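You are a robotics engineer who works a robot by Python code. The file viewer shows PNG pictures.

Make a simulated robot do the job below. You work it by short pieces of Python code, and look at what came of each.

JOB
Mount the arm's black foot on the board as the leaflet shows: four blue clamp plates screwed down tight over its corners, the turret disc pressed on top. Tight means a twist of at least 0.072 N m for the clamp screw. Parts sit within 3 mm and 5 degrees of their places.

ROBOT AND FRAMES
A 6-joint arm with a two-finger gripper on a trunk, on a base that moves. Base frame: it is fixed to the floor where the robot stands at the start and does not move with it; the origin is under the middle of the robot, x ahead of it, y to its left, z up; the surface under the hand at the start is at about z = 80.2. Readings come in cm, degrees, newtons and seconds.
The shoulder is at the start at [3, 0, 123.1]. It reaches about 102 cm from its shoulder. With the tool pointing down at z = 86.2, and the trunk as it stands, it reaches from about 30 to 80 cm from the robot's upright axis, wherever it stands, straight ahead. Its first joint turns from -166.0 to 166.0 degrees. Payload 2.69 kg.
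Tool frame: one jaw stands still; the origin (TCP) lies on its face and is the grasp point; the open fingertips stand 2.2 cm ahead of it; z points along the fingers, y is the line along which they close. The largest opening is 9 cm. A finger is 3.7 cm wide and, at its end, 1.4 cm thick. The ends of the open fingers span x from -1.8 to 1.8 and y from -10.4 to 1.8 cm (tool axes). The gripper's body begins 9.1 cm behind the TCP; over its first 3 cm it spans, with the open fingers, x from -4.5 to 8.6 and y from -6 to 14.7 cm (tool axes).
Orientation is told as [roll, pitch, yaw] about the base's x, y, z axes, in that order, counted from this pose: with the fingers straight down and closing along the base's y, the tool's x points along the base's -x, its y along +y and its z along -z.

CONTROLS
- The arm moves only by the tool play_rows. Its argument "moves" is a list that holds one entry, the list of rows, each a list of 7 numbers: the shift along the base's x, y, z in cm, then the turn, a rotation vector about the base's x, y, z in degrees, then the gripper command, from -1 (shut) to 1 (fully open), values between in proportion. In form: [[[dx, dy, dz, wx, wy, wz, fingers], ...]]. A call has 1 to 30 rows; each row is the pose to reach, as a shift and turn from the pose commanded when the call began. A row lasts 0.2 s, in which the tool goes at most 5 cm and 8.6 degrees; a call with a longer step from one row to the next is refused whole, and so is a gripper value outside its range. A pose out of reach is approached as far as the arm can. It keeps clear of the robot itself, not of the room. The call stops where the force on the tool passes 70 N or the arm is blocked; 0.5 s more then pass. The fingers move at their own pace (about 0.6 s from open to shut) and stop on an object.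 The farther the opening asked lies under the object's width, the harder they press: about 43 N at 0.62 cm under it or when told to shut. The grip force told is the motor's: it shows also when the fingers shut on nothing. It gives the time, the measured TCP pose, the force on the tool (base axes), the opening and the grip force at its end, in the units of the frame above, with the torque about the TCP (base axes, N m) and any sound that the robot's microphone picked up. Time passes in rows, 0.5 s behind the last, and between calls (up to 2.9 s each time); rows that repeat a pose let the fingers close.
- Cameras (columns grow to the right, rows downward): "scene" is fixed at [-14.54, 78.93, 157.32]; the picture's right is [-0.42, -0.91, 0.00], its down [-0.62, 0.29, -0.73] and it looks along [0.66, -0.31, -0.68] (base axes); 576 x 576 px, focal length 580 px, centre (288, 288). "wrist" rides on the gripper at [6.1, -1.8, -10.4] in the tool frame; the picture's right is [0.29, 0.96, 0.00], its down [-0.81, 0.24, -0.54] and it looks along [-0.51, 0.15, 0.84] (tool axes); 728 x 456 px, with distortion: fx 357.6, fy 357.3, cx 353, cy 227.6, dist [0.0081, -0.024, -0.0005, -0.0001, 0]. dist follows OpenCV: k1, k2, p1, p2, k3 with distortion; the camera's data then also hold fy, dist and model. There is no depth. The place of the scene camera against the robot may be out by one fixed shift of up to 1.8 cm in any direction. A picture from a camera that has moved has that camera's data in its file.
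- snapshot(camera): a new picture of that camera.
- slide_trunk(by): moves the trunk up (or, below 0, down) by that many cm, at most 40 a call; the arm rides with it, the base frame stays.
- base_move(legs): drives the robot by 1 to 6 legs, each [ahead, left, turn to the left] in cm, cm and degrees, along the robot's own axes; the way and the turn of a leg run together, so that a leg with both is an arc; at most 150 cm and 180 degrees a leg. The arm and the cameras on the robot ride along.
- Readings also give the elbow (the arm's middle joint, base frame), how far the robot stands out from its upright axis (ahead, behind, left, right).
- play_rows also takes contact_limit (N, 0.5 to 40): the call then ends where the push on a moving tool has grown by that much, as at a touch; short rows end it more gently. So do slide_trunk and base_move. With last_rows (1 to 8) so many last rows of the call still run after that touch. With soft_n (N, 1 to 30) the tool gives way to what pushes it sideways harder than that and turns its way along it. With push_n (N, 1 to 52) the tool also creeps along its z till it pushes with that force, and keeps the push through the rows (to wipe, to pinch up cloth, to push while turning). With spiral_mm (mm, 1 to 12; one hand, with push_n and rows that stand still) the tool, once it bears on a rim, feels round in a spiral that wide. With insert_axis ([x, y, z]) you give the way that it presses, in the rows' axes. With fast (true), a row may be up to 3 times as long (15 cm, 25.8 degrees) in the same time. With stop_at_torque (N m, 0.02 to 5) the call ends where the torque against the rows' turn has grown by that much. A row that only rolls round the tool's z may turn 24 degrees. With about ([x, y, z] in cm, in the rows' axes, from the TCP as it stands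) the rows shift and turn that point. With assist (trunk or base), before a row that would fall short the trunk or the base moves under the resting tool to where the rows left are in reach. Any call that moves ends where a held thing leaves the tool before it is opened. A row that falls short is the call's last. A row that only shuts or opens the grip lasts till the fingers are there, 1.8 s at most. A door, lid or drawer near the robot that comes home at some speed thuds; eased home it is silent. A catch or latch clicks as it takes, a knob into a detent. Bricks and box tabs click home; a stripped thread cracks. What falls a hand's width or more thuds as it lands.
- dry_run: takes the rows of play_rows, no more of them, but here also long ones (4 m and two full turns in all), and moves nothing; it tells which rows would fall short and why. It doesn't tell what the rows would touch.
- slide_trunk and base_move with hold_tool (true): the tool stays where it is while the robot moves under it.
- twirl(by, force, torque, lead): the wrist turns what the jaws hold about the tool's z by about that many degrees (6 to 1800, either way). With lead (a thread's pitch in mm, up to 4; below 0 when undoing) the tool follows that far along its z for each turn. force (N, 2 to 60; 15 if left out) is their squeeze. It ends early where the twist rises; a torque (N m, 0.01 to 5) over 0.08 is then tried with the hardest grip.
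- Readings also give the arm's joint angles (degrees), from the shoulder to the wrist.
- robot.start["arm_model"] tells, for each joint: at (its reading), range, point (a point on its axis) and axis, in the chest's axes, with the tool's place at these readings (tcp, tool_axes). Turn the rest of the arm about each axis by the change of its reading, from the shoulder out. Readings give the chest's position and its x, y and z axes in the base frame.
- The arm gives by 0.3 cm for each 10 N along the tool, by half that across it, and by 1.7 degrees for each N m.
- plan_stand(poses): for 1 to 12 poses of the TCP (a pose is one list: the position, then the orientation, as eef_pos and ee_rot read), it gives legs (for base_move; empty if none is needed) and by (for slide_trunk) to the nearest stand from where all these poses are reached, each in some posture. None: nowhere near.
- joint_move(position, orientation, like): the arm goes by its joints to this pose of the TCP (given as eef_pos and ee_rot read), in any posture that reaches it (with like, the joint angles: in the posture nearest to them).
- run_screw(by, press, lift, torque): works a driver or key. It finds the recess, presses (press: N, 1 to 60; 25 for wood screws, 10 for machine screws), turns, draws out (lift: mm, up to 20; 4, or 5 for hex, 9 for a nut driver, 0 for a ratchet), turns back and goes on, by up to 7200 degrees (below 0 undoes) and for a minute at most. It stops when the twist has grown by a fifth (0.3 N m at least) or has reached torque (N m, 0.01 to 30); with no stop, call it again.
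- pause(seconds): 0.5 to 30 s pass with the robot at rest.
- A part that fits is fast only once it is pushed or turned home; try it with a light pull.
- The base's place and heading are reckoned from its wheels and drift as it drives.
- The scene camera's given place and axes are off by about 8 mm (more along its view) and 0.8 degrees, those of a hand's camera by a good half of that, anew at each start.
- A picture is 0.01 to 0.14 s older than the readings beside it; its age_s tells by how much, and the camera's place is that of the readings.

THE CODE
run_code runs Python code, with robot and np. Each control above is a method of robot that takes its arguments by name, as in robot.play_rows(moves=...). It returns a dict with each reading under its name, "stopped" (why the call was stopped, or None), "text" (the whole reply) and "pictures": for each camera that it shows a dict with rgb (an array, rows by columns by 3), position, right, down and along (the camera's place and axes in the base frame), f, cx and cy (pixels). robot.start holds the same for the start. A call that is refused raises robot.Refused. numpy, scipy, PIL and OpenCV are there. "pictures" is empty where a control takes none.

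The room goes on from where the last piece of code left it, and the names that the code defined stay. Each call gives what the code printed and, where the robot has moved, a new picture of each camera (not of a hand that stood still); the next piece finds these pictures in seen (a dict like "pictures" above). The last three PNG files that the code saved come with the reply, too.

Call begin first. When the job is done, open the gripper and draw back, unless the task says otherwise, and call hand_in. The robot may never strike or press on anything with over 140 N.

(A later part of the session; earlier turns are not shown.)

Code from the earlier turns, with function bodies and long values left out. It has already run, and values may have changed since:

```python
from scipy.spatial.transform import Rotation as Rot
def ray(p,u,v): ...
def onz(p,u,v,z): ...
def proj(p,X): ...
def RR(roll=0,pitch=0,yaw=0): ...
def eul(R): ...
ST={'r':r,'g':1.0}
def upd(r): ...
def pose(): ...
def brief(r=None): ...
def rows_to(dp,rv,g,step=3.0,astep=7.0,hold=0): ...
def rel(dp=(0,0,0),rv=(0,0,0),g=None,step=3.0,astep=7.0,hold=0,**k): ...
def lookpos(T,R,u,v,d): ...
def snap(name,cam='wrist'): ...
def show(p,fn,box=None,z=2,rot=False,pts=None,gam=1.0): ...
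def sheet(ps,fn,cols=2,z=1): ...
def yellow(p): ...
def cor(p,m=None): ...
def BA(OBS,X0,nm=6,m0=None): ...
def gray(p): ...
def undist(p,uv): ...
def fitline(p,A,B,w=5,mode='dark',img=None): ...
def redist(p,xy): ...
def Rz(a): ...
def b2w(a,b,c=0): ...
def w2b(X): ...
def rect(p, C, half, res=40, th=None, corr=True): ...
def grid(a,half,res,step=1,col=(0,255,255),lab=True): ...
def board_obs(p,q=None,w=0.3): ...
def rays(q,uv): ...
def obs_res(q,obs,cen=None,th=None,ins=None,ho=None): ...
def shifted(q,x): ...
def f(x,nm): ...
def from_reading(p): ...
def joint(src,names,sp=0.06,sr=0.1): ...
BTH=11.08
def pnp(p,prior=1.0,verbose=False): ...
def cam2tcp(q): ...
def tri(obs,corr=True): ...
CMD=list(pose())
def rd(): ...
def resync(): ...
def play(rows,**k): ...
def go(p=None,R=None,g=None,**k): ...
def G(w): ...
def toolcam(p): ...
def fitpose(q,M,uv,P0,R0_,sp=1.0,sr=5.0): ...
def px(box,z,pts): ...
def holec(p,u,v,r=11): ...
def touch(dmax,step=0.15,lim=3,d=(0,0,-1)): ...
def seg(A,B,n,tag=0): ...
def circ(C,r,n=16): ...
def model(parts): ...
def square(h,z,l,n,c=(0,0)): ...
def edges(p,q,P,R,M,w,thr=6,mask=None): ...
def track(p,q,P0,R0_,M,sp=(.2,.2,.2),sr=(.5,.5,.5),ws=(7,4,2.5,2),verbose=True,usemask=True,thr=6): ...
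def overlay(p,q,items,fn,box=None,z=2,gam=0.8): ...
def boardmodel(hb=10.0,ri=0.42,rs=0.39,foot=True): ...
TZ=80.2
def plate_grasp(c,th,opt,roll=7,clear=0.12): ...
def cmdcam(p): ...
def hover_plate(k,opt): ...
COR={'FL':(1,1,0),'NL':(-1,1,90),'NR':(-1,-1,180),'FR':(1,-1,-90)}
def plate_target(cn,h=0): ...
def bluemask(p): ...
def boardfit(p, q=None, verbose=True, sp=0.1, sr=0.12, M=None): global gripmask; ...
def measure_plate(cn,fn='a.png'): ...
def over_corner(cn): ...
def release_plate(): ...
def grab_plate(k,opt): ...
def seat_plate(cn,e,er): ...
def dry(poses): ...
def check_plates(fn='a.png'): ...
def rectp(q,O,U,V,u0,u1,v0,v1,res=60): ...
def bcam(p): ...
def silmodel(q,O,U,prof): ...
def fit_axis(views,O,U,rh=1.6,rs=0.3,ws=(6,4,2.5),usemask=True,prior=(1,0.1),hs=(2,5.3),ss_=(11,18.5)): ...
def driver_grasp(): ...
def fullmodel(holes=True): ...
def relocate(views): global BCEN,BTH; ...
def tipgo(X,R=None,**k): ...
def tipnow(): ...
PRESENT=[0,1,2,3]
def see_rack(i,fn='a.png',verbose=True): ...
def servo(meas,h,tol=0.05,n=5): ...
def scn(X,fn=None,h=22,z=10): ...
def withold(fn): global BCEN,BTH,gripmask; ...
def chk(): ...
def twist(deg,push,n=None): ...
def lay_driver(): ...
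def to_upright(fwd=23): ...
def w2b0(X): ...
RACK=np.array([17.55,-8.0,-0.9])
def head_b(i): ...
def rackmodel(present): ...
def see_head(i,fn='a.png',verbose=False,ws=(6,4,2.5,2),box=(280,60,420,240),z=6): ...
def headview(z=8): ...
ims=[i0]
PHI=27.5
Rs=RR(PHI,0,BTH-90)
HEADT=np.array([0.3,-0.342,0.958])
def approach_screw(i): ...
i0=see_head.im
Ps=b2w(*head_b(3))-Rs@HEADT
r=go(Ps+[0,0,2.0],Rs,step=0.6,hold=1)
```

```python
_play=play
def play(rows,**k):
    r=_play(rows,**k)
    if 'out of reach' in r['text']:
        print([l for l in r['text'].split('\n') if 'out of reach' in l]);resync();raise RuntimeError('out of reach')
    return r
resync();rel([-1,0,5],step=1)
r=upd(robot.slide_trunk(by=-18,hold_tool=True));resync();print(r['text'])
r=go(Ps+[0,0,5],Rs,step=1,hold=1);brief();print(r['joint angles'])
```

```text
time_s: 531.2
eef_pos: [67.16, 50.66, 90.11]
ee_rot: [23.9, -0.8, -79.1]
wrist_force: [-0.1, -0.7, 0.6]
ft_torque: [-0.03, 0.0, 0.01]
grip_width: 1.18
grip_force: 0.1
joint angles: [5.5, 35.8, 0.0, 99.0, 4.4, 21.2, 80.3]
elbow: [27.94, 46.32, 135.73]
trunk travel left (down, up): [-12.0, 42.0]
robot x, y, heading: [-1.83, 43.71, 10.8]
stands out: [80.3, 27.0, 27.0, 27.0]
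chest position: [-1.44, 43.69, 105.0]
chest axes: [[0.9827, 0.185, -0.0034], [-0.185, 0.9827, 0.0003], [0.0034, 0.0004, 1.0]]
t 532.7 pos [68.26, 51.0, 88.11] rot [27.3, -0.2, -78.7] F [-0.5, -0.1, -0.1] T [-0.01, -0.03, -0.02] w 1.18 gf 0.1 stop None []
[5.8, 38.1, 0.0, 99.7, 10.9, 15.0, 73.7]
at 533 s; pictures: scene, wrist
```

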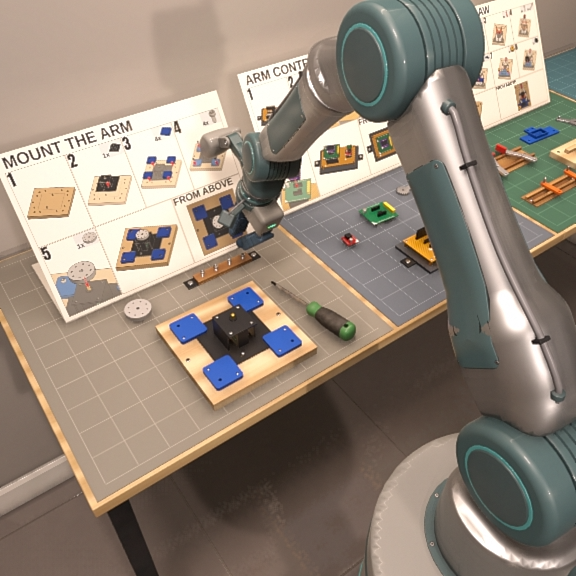

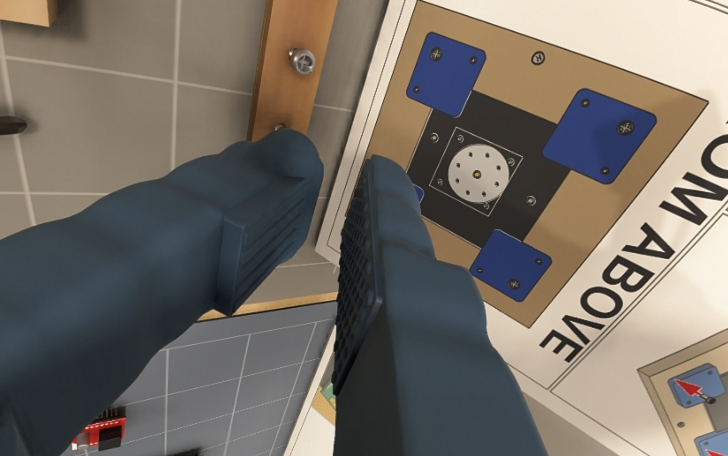

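```python
e=approach_screw(3);i0=see_head.im;print(ST['r']['joint angles'])
r=rel(g=G(0.68),hold=3);brief();e=see_head(3);sheet([i0,see_head.im],'a.png')
```

```text
hand-screw [0.011 0.119 1.543]
hand-screw [0.029 0.052 0.535]
hand-screw [0.099 0.003 0.222]
t 538.1 pos [68.0, 50.91, 83.18] rot [27.3, -0.2, -78.7] F [0.8, -0.4, 0.7] T [0.0, 0.02, 0.0] w 1.18 gf 0.1 stop None [('mean force', [0.32, -0.4, 0.63])]
hand-screw [-0.044  0.069  0.082]
[5.9, 42.9, 0.0, 100.3, 17.0, 9.8, 67.3]
t 539.3 pos [67.98, 50.91, 83.16] rot [27.5, 0.2, -78.6] F [-0.4, -0.1, 0.4] T [0.02, -0.01, -0.01] w 0.74 gf 0.0 stop None [('mean force', [-0.18, -0.04, 0.56])]
hand-screw [-0.066  0.079  0.068]
at 539 s; pictures: scene, wrist, a.png
```

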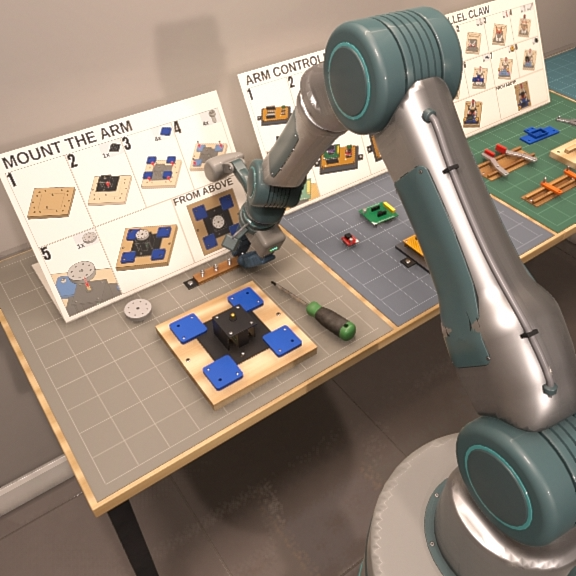

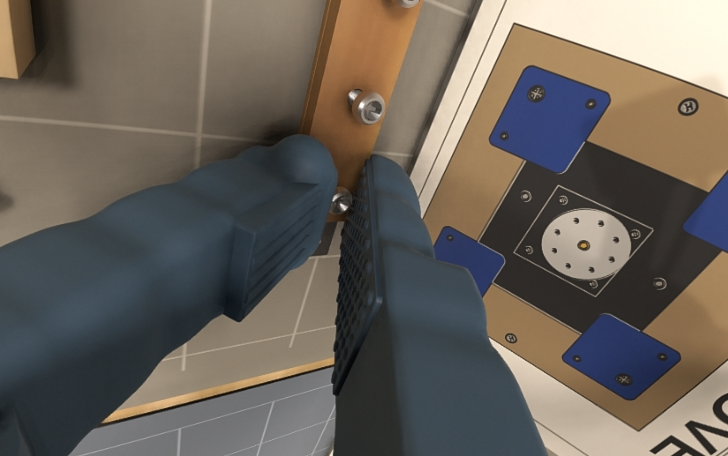

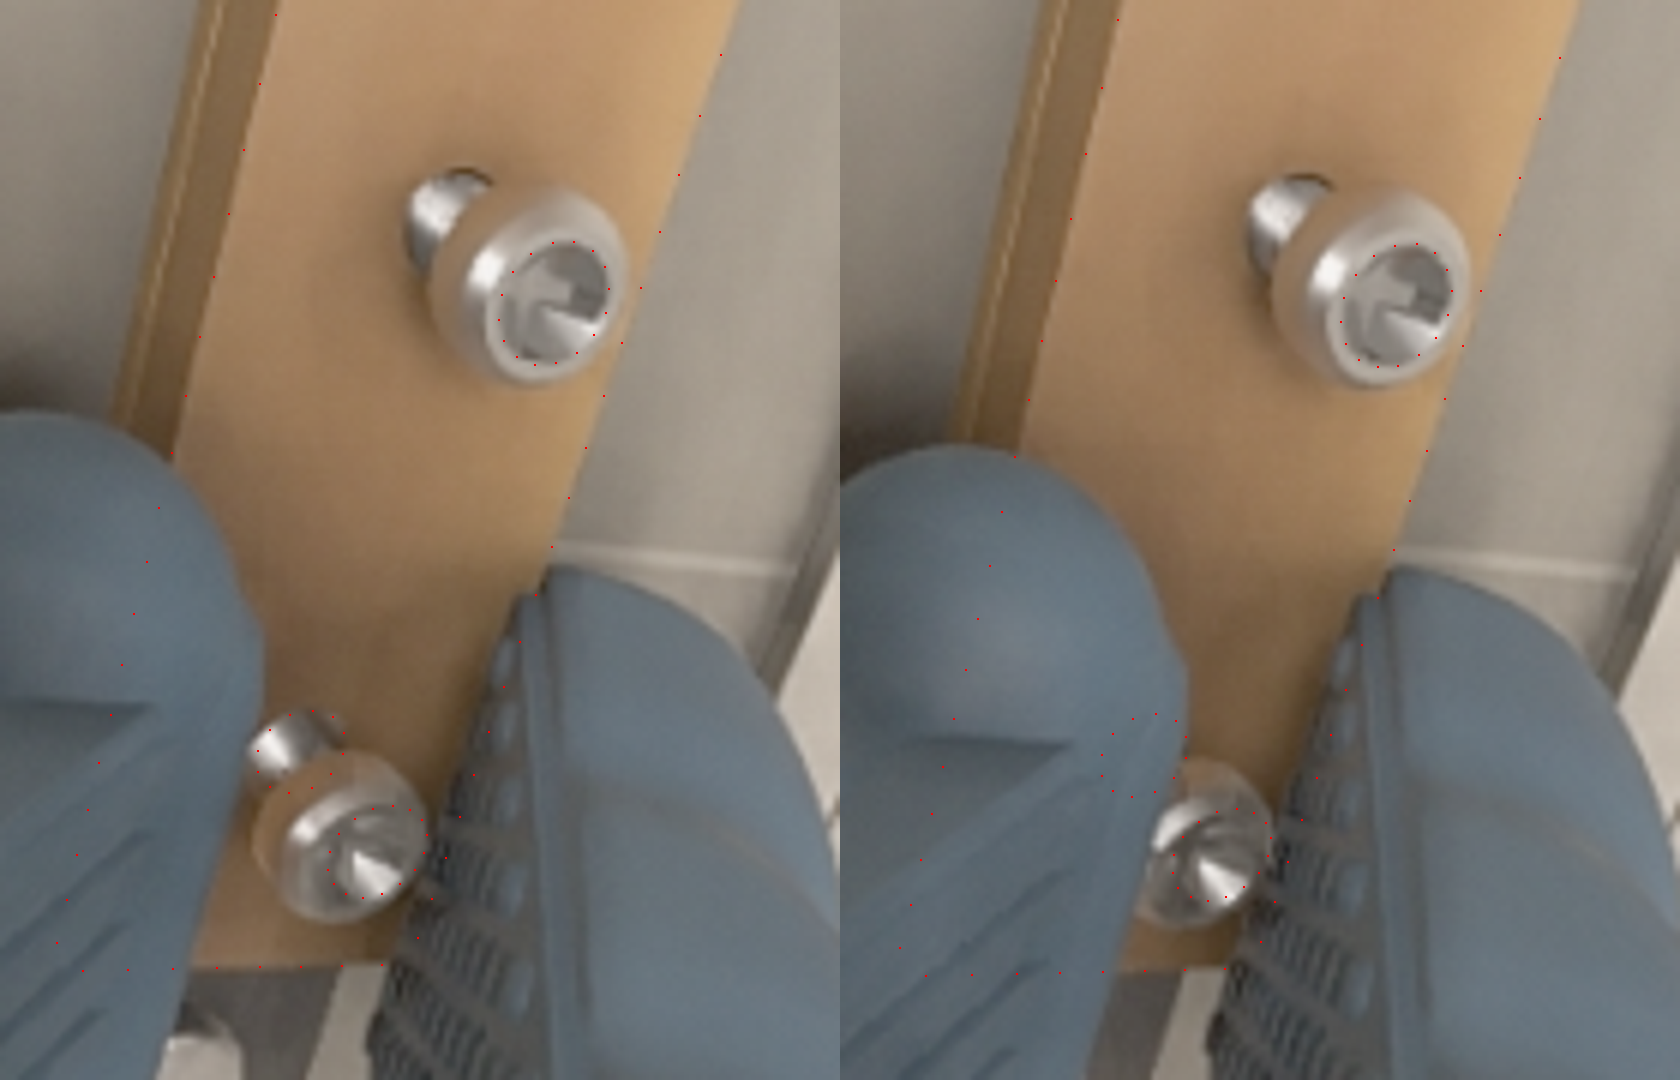

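```python
r=rel([0,0,-0.1],hold=2);brief();e=see_head(3);i0=see_head.im
r=rel(g=G(0.25),hold=4);brief();e=see_head(3);sheet([i0,see_head.im],'a.png')
r=upd(robot.pause(seconds=2));brief()
```

```text
t 540.0 pos [68.02, 50.86, 83.14] rot [27.7, 0.3, -78.8] F [-0.5, 0.4, 2.9] T [-0.02, 0.02, -0.02] w 0.74 gf 0.0 stop None [('mean force', [-0.26, 0.86, 3.0])]
hand-screw [-0.033  0.024  0.044]
t 541.4 pos [68.09, 50.88, 83.04] rot [27.7, 0.3, -78.8] F [2.3, 1.1, 1.5] T [0.04, -0.07, -0.03] w 0.55 gf 31.7 stop None [('mean force', [1.19, -0.04, 2.22])]
hand-screw [ 0.029  0.051 -0.017]
t 543.4 pos [68.09, 50.87, 83.04] rot [27.7, 0.3, -78.8] F [1.1, 0.2, 1.6] T [0.05, 0.0, 0.0] w 0.55 gf 31.7 stop None [('mean force', [1.09, 1.02, 1.5])]
at 543 s; pictures: scene, wrist, a.png
```

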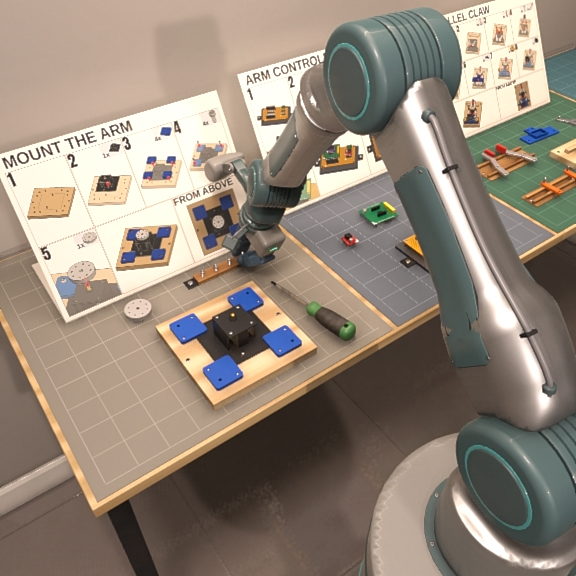

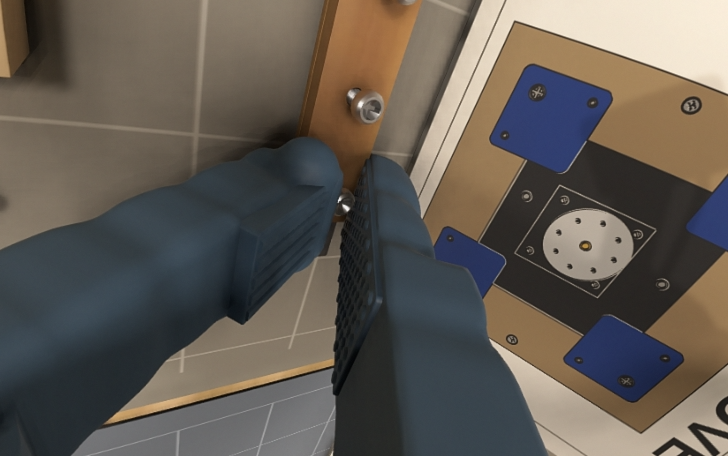

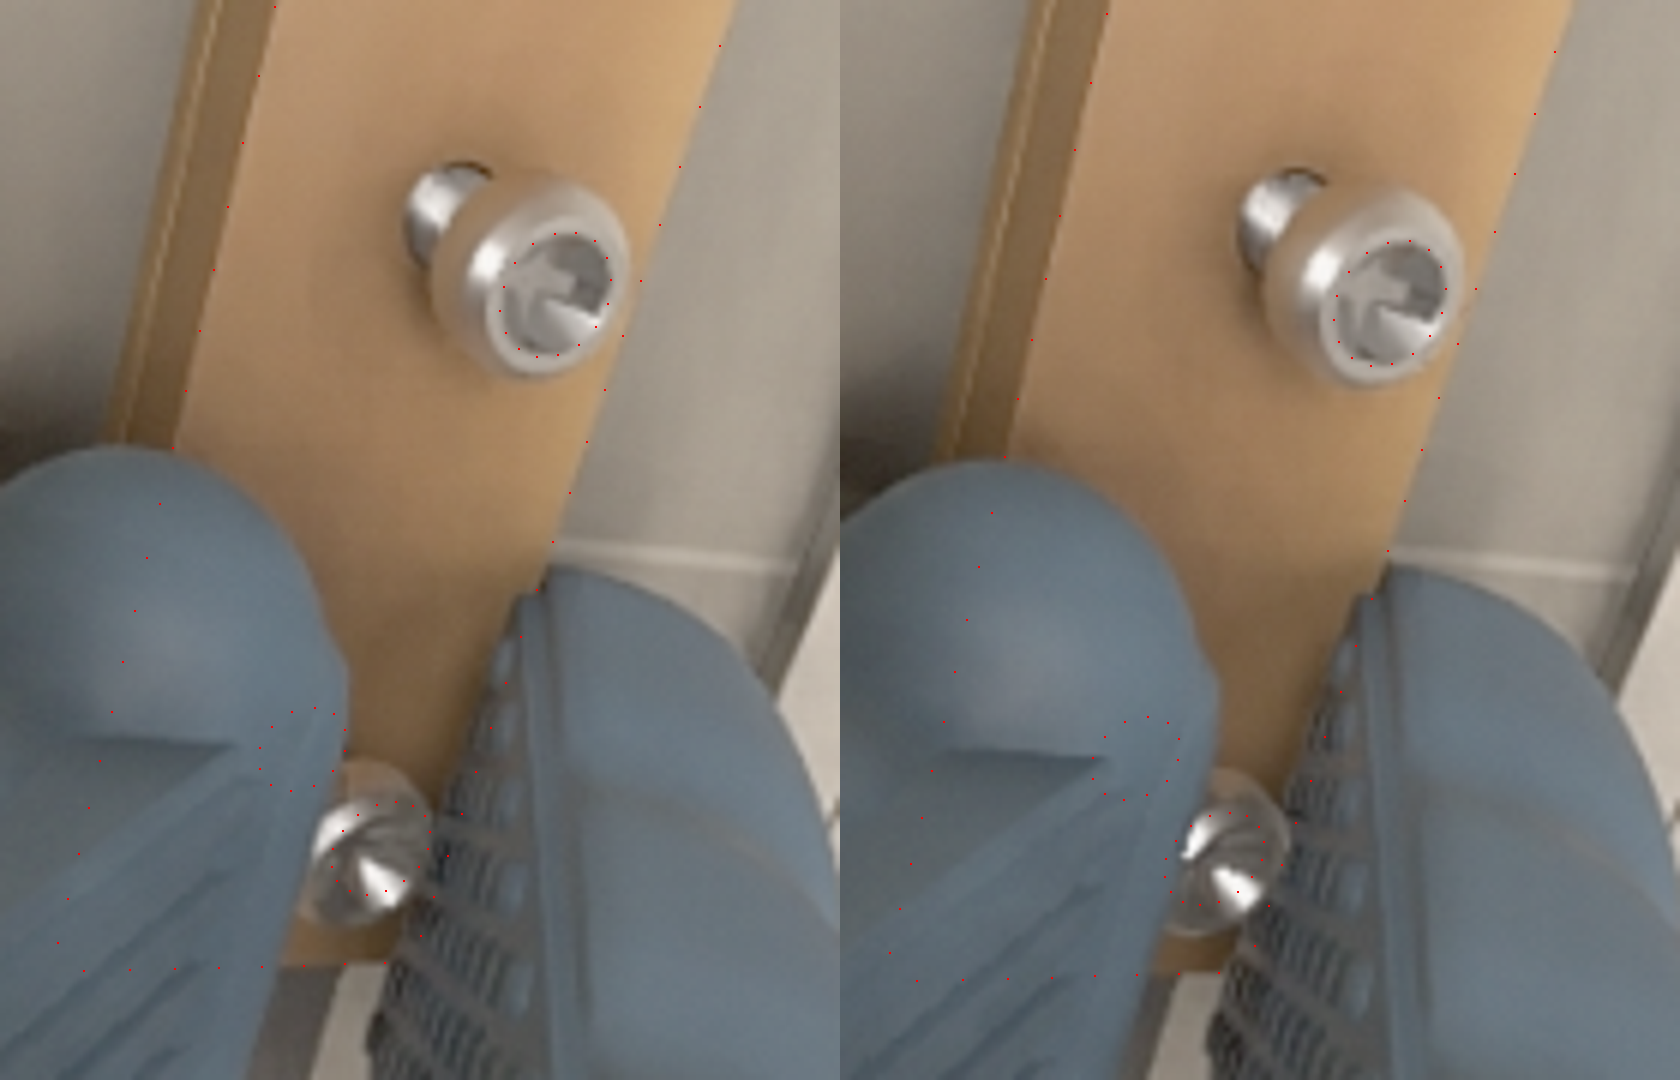

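```python
i0=headview()
r=rel([0,0,0.42],step=0.05,hold=3);brief();i1=headview();e=see_head(3)
r=upd(robot.pause(seconds=2));brief();i2=headview()
sheet([i0,i1,i2],'b.png')
```

```text
STOP stopped in row 6: the held thing left the tool; the commanded pose is now the measured one
t 544.9 pos [68.02, 50.82, 83.31] rot [27.5, 0.3, -78.6] F [-0.4, 0.4, 3.7] T [0.0, 0.01, -0.03] w 0.12 gf 0.1 stop stopped in row 6: the held thing left the tool; the commanded pose is now the measured one []
hand-screw [-0.108  0.027  0.228]
t 546.9 pos [68.02, 50.82, 83.31] rot [27.4, 0.4, -78.7] F [-1.5, -0.1, 4.4] T [-0.04, 0.04, -0.04] w 0.12 gf 0.1 stop None [('mean force', [-1.34, -0.29, 3.88])]
at 547 s; pictures: scene, wrist, a.png, b.png
```

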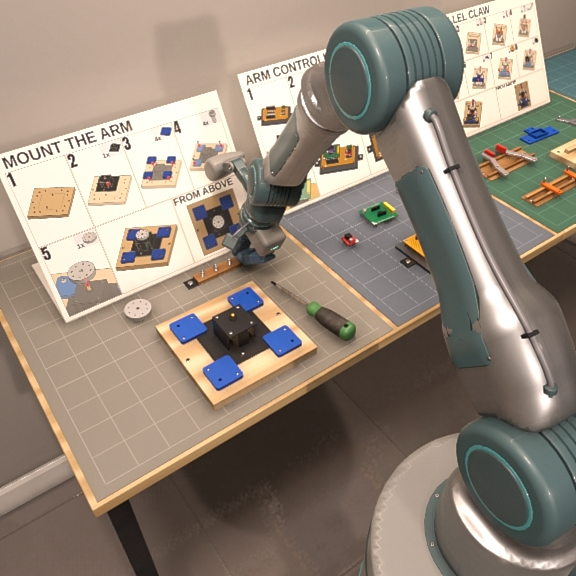

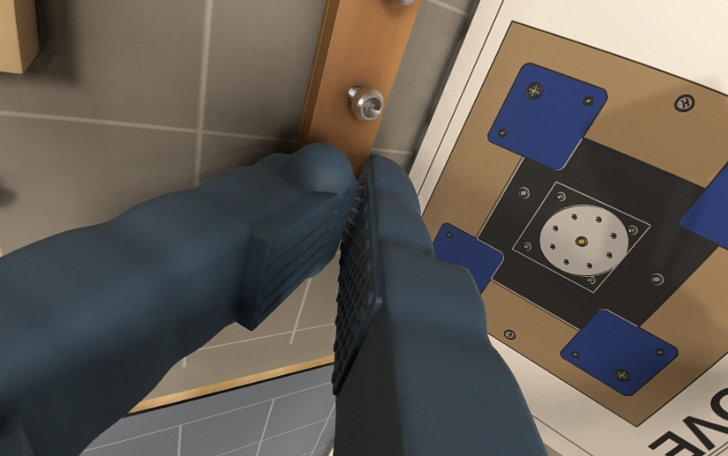

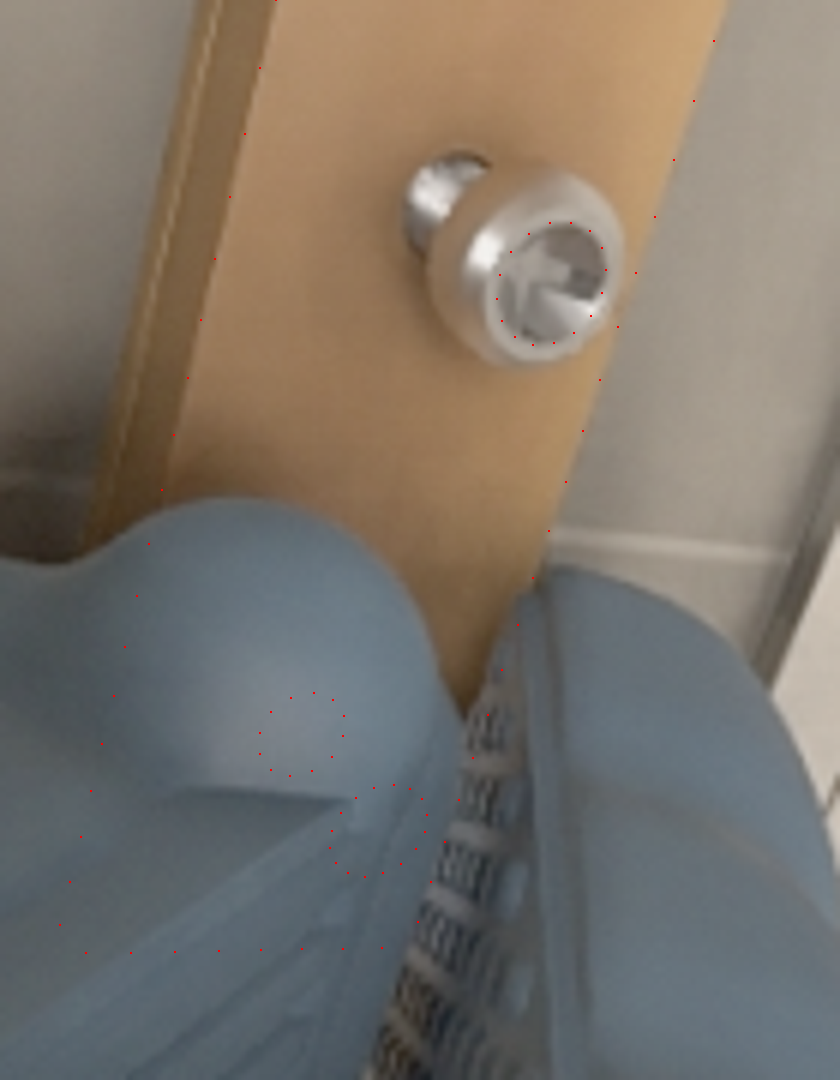

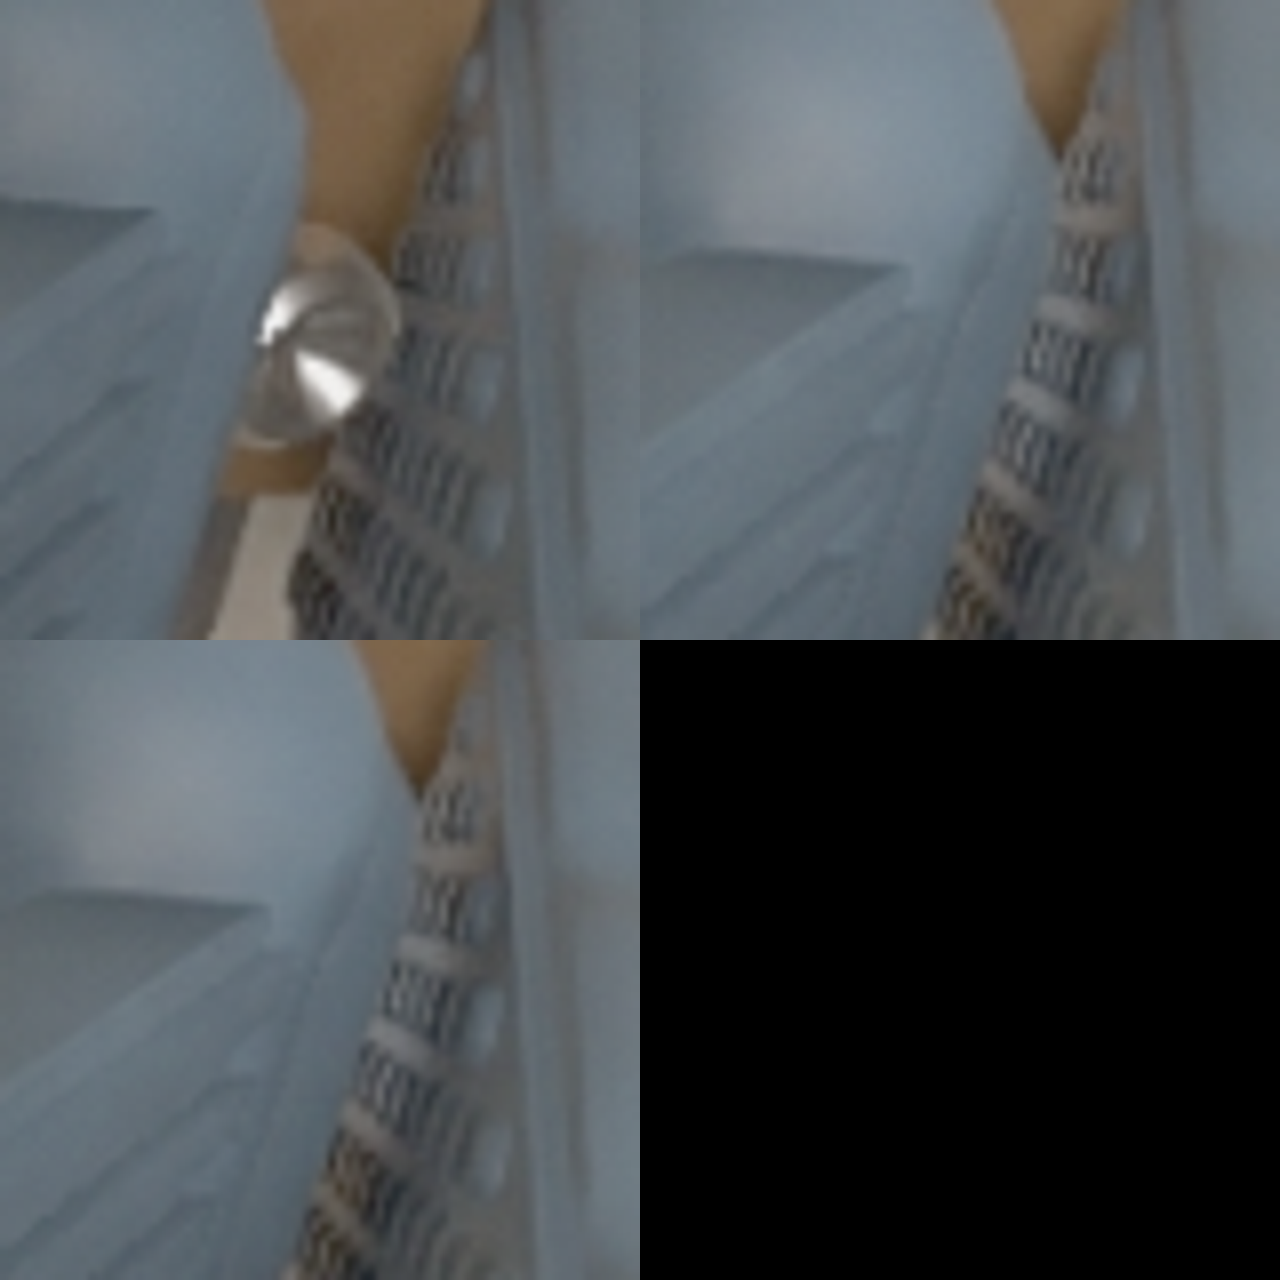

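```python
rel([0,0,0.2],g=G(1.2),hold=2);rel([0,0,2.5],step=0.5)
e=see_head(3,'a.png',box=(260,40,420,240),z=4)
rel([0,0,6],step=2)
go([56,60,97],RR(0,0,-60),astep=5)
go([50,75,97],RR(0,0,30),astep=7)
def RH(psi,al,phi):
    a=np.radians(al);z=np.array([np.sin(a),0,-np.cos(a)]);x=np.array([np.cos(a),0,np.sin(a)])
    return Rz(psi)@Rot.from_euler('x',-phi,degrees=True).as_matrix()@np.stack([x,np.cross(z,x),z],1)
go([48,77,95],RH(-60,0,0),astep=7);print(ST['r']['joint angles'])
dry([([48,77,92],RH(-60,30,0)),([48,77,88],RH(-60,60,0)),([48,77,84],RH(-60,73,13))])
```

```text
hand-screw [-0.11  -0.059  2.76 ]
[-24.5, 31.0, 0.0, 95.2, -0.1, 53.7, -84.9]
every row is in reach
at 559 s; pictures: scene, wrist, a.png
```

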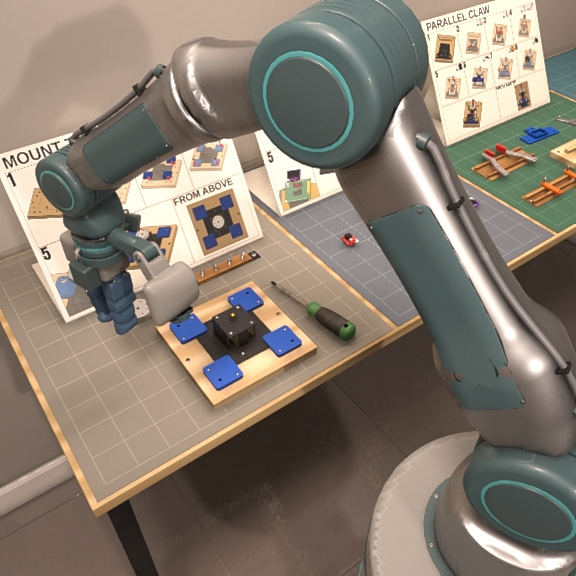

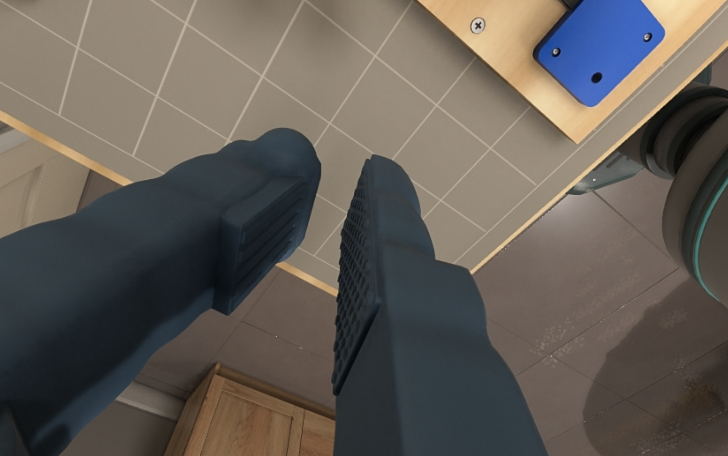

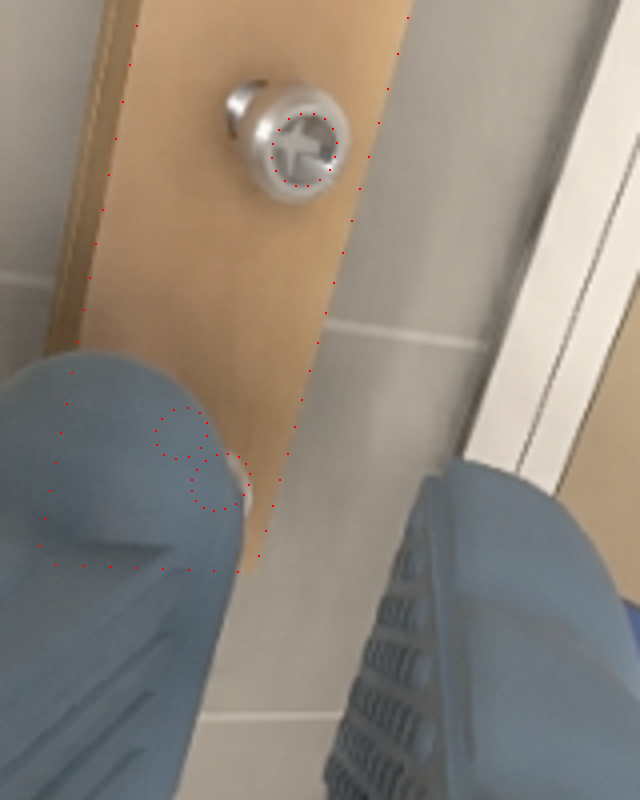

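```python
def probe(al,phi,w,psi=-60,xy=(48,77)):
    R=RH(psi,al,phi);d=R.T@np.array([0,0,-1.])
    yb=-(w+0.9);zb=-8.2+np.sqrt(9.12**2-(yb+4.6)**2)
    pf=max(np.dot([-1.85,y,2.2],d) for y in(0,1.2));pb=np.dot([-0.95,yb,zb],d)+0.9;px_=np.dot([-4.5,-3.5,-9.3],d)
    go([*xy,TZ+max(pf,pb,px_)+2.2],R,g=G(w),astep=5,hold=2)
    go([*xy,TZ+max(pf,pb,px_)+0.9],R,step=0.5,contact_limit=3)
    r=touch(1.8,step=0.1,lim=2.5)
    r=rel([0,0,-0.1],hold=5);P,Rr=rd();P2,R2=cam2tcp(cor(snap('t')));d=Rr.T@np.array([0,0,-1.])
    F=np.array(r['mean force']);print((al,phi,w),'height %.2f %.2f'%(P[2]-TZ,P2[2]-TZ),'pred fixed %.2f ball %.2f box %.2f'%(pf,pb,px_),'F',F,'T tool',Rr.T@np.array(r['ft_torque']),'d',d)
    rel([0,0,2.0],step=1)
for a in[(0,0,.7),(30,0,.7),(55,0,.7),(55,15,5),(70,0,.7),(70,13,.7),(70,13,2.0),(76,8,.7)]:probe(*a)
print(ST['r']['joint angles'])
```

```text
STOP stopped in row 12: the force on the tool changed by as much as was asked; the commanded pose now lies on the row's line, as far along as the tool got
(0, 0, 0.7) height 2.25 2.21 pred fixed 2.20 ball 1.31 box -9.30 F [ 0.56 -1.85  3.58] T tool [-0.003 -0.014 -0.04 ] d [-0.003  0.     1.   ]
STOP stopped in row 12: the force on the tool changed by as much as was asked; the commanded pose now lies on the row's line, as far along as the tool got
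(30, 0, 0.7) height 2.75 2.72 pred fixed 2.83 ball 1.73 box -5.80 F [-1.19 -0.54  1.62] T tool [-0.025 -0.011 -0.037] d [-0.495 -0.005  0.869]
STOP stopped in row 14: the force on the tool changed by as much as was asked; the commanded pose now lies on the row's line, as far along as the tool got
(55, 0, 0.7) height 2.61 2.51 pred fixed 2.78 ball 1.91 box -1.65 F [0.36 1.63 1.8 ] T tool [-0.062 -0.052 -0.018] d [-0.82   0.007  0.572]
STOP stopped in row 11: the force on the tool changed by as much as was asked; the commanded pose now lies on the row's line, as far along as the tool got
(55, 15, 5) height 3.74 3.74 pred fixed 2.68 ball 3.64 box -0.69 F [-1.31 -0.75  2.27] T tool [ 0.054 -0.004  0.039] d [-0.79  -0.26   0.555]
STOP stopped in row 14: the force on the tool changed by as much as was asked; the commanded pose now lies on the row's line, as far along as the tool got
(70, 0, 0.7) height 2.19 2.27 pred fixed 2.49 ball 1.93 box 1.05 F [-0.9  -0.68  2.39] T tool [-0.064  0.028 -0.031] d [-0.943  0.001  0.334]
STOP stopped in row 14: the force on the tool changed by as much as was asked; the commanded pose now lies on the row's line, as far along as the tool got
(70, 13, 0.7) height 2.30 2.36 pred fixed 2.43 ball 2.27 box 1.81 F [-0.37 -0.36  2.43] T tool [-0.018 -0.011  0.093] d [-0.914 -0.224  0.337]
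STOP stopped in row 12: the force on the tool changed by as much as was asked; the commanded pose now lies on the row's line, as far along as the tool got
(70, 13, 2.0) height 2.66 2.64 pred fixed 2.43 ball 2.68 box 1.81 F [-0.7  -0.72  2.3 ] T tool [0.029 0.001 0.051] d [-0.917 -0.22   0.333]
STOP stopped in row 12: the force on the tool changed by as much as was asked; the commanded pose now lies on the row's line, as far along as the tool got
(76, 8, 0.7) height 2.41 2.40 pred fixed 2.30 ball 2.13 box 2.58 F [-0.1   0.1   2.73] T tool [ 0.017 -0.273  0.027] d [-0.958 -0.146  0.247]
[-45.3, 65.7, 0.0, 77.9, -59.4, 94.3, -40.3]
at 619 s; pictures: scene, wrist
```

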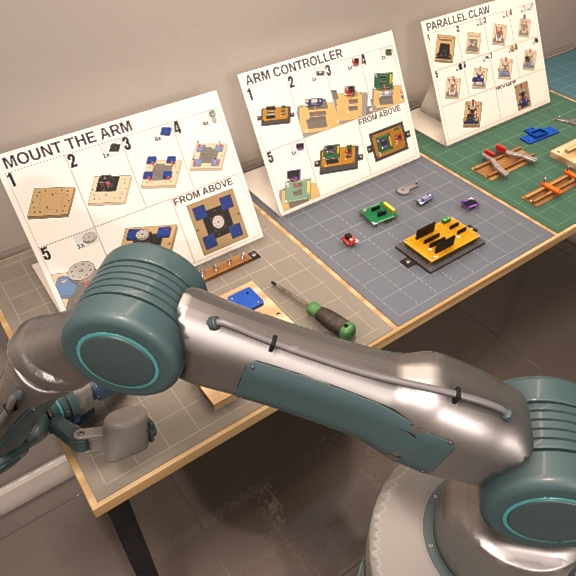

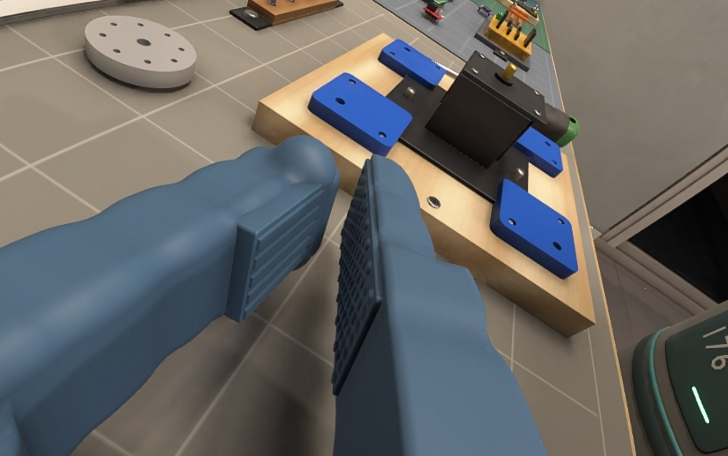

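```python
AL,PH=66,12
HEADT=np.array([-1.136,-0.397,0.59])
def handpts():
    P=[]
    for x in np.linspace(-2.8,2.8,3):
        for y in np.linspace(-7,2.5,6):
            for z in(-9.1,-11,-13):P.append((x,y,z))
    for y in(-3.5,-1.5,0.5):
        for z in(-9.3,-11,-13.5):P.append((-4.5,y,z))
    for x in(0,4,8.6):
        for y in np.linspace(3,15,5):
            for z in(-9.1,-13,-17):P.append((x,y,z))
    for z,r_ in[(-14,4.6),(-17,4.6),(-20,7),(-24,8),(-29,7)]:
        for a in np.arange(12)*np.pi/6:P.append((r_*np.cos(a),r_*np.sin(a),z))
    for x in(-1.85,1.85):
        for y,z in[(-4,-2),(-5.5,-5),(-6.5,-8),(2,-3),(2,-6)]:P.append((x,y,z))
    return np.array(P,float)
HP=handpts()
def clear(P,R):
    L=np.array([w2b(P+R@c) for c in HP])
    leaf=((21.107+(L[:,2]+1.162)*0.575-L[:,0])*0.867)[(L[:,1]<25)&(L[:,1]>-22)].min()
    def box(lo,hi): return np.linalg.norm(np.maximum(0,np.maximum(np.array(lo)-L,L-np.array(hi))),axis=1).min()
    return 'leaflet %.1f tower %.1f board+plates %.1f disc %.1f driver %.1f mat %.1f'%(leaf,box((-3.1,-2.6,0),(2.3,2.6,5.4)),box((-10,-10,-2),(10,10,0.8)),box((14,8,-2),(19,13,-0.3)),box((-11.5,-18.2,-2),(-1,-13.5,1.6)),L[:,2].min()+1.7)
HD={'rack':-65,'FR':-97,'FL':-65,'NL':-65,'NR':-45}
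for i in range(4):
    R=RH(BTH-65,AL,PH);P=b2w(*head_b(i))-R@HEADT;print(i,clear(P,R))
for cn,(a,b,t) in COR.items():
    R=RH(BTH+HD[cn],AL,PH);P=b2w(7*a,7*b,0.8+1.05)-R@HEADT;print(cn,clear(P,R))
R=RH(BTH-65,AL,PH);P0=b2w(*head_b(0))-R@HEADT;P3=b2w(*head_b(3))-R@HEADT
for cn,(a,b,t) in COR.items():
    R2=RH(BTH+HD[cn],AL,PH);P=b2w(7*a,7*b,0.8+1.05)-R2@HEADT
    print(cn,end=' ');dry([(CMD[0]+[0,0,8],R),(P0+[0,0,10],R),(P0,R),(P3+[0,0,2],R),(P3,R),(P3+[0,0,10],R),(P+[0,0,8],R2),(P,R2)])
```

```text
0 leaflet 1.7 tower 2.7 board+plates 2.3 disc 1.0 driver 13.6 mat 1.5
1 leaflet 1.7 tower 2.9 board+plates 2.3 disc 2.4 driver 11.2 mat 1.5
2 leaflet 1.7 tower 3.8 board+plates 2.3 disc 3.9 driver 9.0 mat 1.5
3 leaflet 1.7 tower 3.3 board+plates 2.3 disc 4.0 driver 7.5 mat 1.5
FL leaflet 11.7 tower 6.3 board+plates 1.2 disc 5.2 driver 23.0 mat 3.2
NL leaflet 23.8 tower 7.3 board+plates 1.2 disc 18.2 driver 22.3 mat 3.2
NR leaflet 25.1 tower 1.8 board+plates 0.7 disc 21.9 driver 7.6 mat 3.2
FR leaflet 7.2 tower 2.7 board+plates 1.1 disc 4.6 driver 12.1 mat 3.2
FL every row is in reach
NL every row is in reach
NR every row is in reach
FR every row is in reach
at 619 s; pictures: scene, wrist
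```

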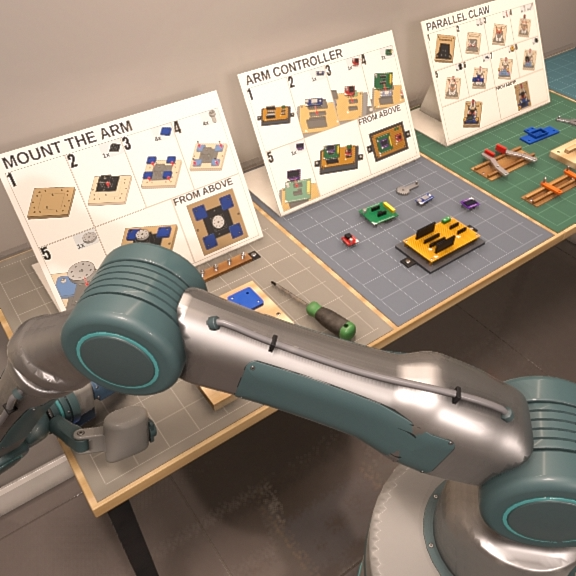

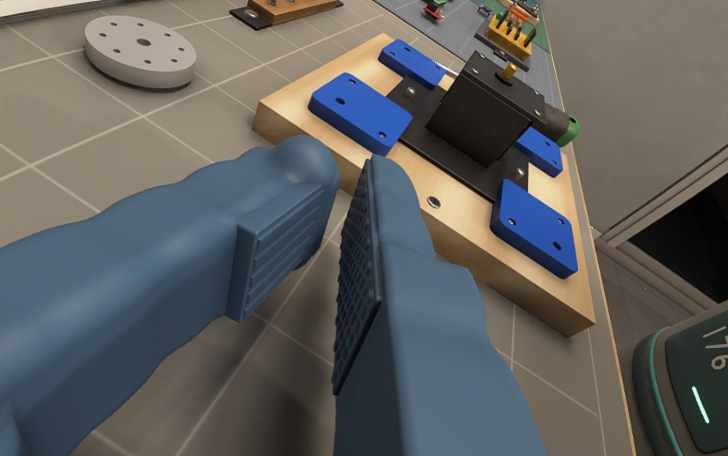

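```python
Rs=RH(BTH-65,AL,PH)
rel([0,0,10],step=2);go(R=Rs,g=G(1.35),astep=4)
Ps=b2w(*head_b(0))-Rs@HEADT
go(Ps+[0,0,11],Rs,step=2.5)
r=go(Ps+[0,0,2.0],Rs,step=0.5,contact_limit=3,hold=1);brief();print(r['joint angles'])
def see_head(i,fn='a.png',verbose=False,ws=(8,5,3,2),box=(260,40,460,290),z=4):
    p=snap('r');q=cmdcam(p);M=rackmodel([j for j in PRESENT if j!=i])
    Pk,Rk=track(p,q,b2w(*RACK),Rz(BTH),M,sp=(.2,.2,.08),sr=(.15,.15,.3),ws=ws,verbose=verbose)
    Pt,Rt=cam2tcp(q);e=Rk.T@(Pt+Rt@HEADT-Pk)-np.array([0,4.5-3*i,1.05])
    H=model([circ((0,4.5-3*i,1.05),0.29,16),circ((0,4.5-3*i,0),0.27,12)])
    see_head.im=overlay(p,q,[(Pk,Rk,M),(Pk,Rk,H)],fn,box,z,gam=0.6)
    print('hand-screw',e);return e
e=see_head(0,verbose=True,box=(200,0,560,300),z=3.5)
```

```text
t 627.7 pos [66.19, 60.09, 85.37] rot [27.8, 63.6, 151.2] F [-0.1, 0.2, 0.2] T [-0.01, -0.02, 0.01] w 1.35 gf 0.0 stop None []
[-22.1, 60.4, 0.0, 80.8, -73.6, 73.3, -53.6]
track n 69 med 0.14 d [-0.031  0.078  0.052 -0.024 -0.057  0.095] sig [0.004 0.018 0.026 0.124 0.146 0.071]
hand-screw [ 0.018 -0.007  1.957]
at 628 s; pictures: scene, wrist, a.png
```

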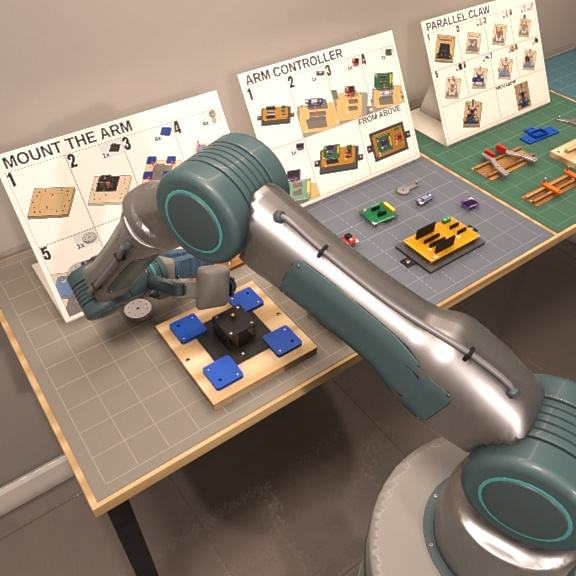

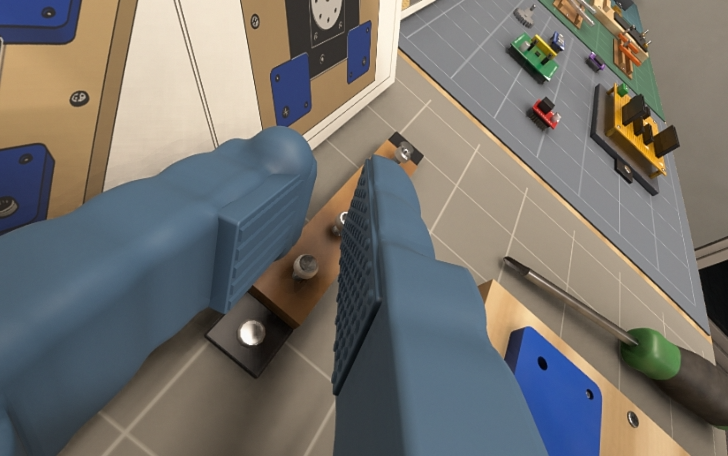

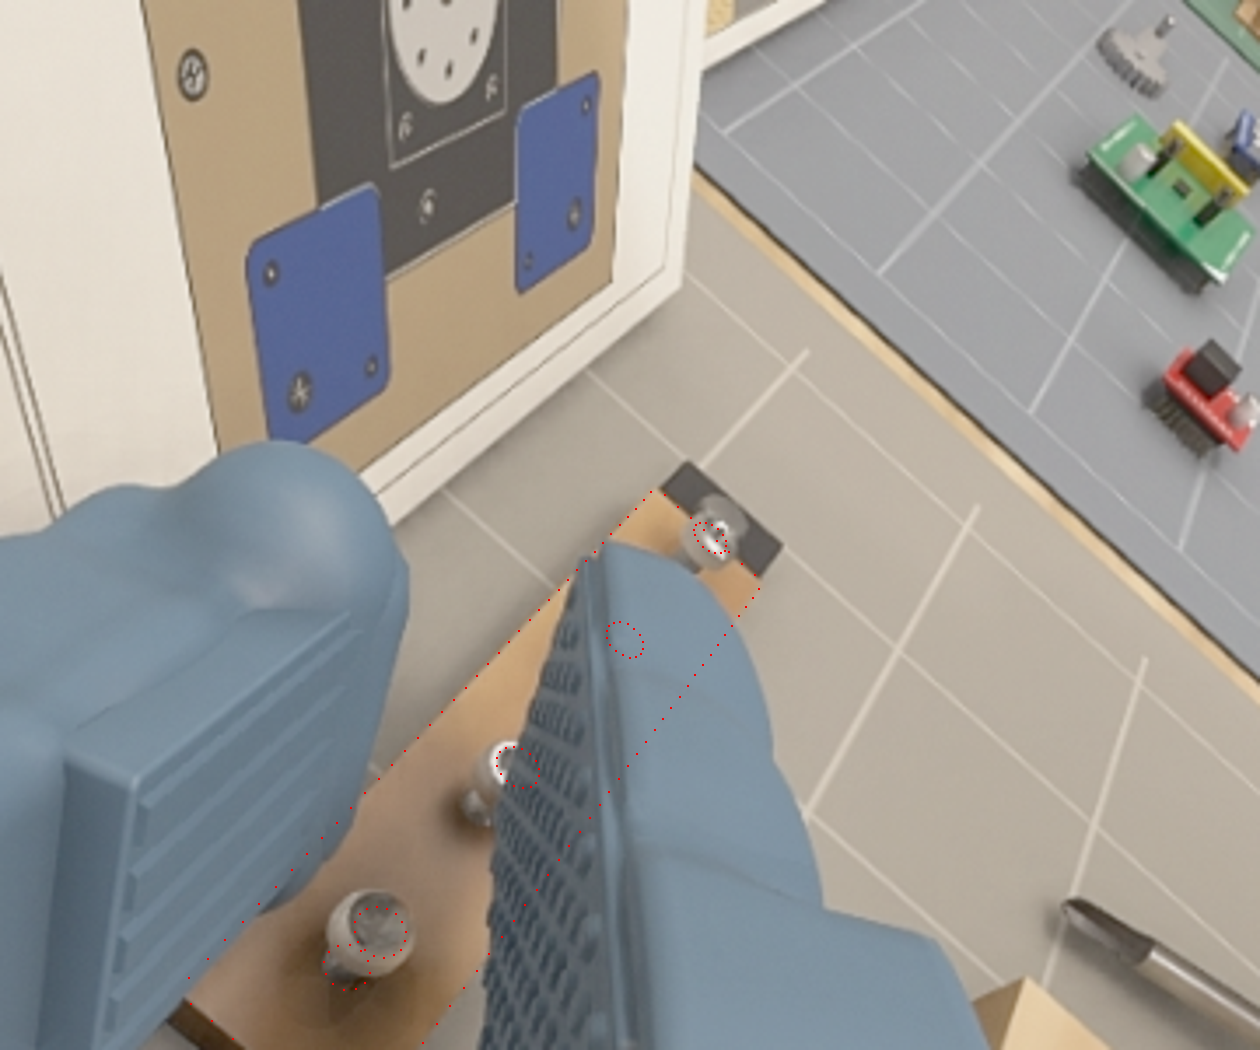

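```python
def nvec():
    y=CMD[1][:,1].copy();h=CMD[1][:,2].copy();h[2]=0;h/=np.linalg.norm(h);return np.array([h[1],-h[0],0]),h
def lower_on_screw(i,e):
    n,h=nvec();B=Rz(BTH)
    r=rel(-B@e+n*0.15+[0,0,0.6],step=0.2,contact_limit=3,hold=1);e=see_head(i)
    if r['stopped']:return e
    r=rel(-B@e+n*0.1+[0,0,0.25],step=0.1,contact_limit=3,hold=1);e=see_head(i)
    r=rel(-0.8*B@(e*[1,1,0])+[0,0,-e[2]],step=0.1,hold=2);brief();e=see_head(i,box=(280,170,380,290),z=7)
    print('along pad normal %.2f heading %.2f'%(n@B@e,h@B@e));return e
e=lower_on_screw(0,e);i0=see_head.im
r=rel(g=G(0.82),hold=3);brief();e=see_head(0,box=(280,170,380,290),z=7);sheet([i0,see_head.im],'a.png')
```

```text
hand-screw [-0.053 -0.05   0.688]
hand-screw [-0.181 -0.079  0.147]
t 632.0 pos [66.34, 59.95, 83.37] rot [27.8, 63.6, 151.3] F [0.0, 0.0, 1.5] T [-0.02, -0.02, -0.06] w 1.35 gf 0.0 stop None [('mean force', [-0.25, -0.33, 0.73])]
hand-screw [ 0.012 -0.002  0.069]
along pad normal -0.01 heading 0.01
t 633.2 pos [66.37, 59.98, 83.35] rot [28.0, 63.6, 151.3] F [0.2, 0.9, 1.7] T [0.01, 0.01, 0.0] w 0.87 gf 3.3 stop None [('mean force', [0.1, 0.26, 0.81])]
hand-screw [0.045 0.017 0.046]
at 633 s; pictures: scene, wrist, a.png
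```

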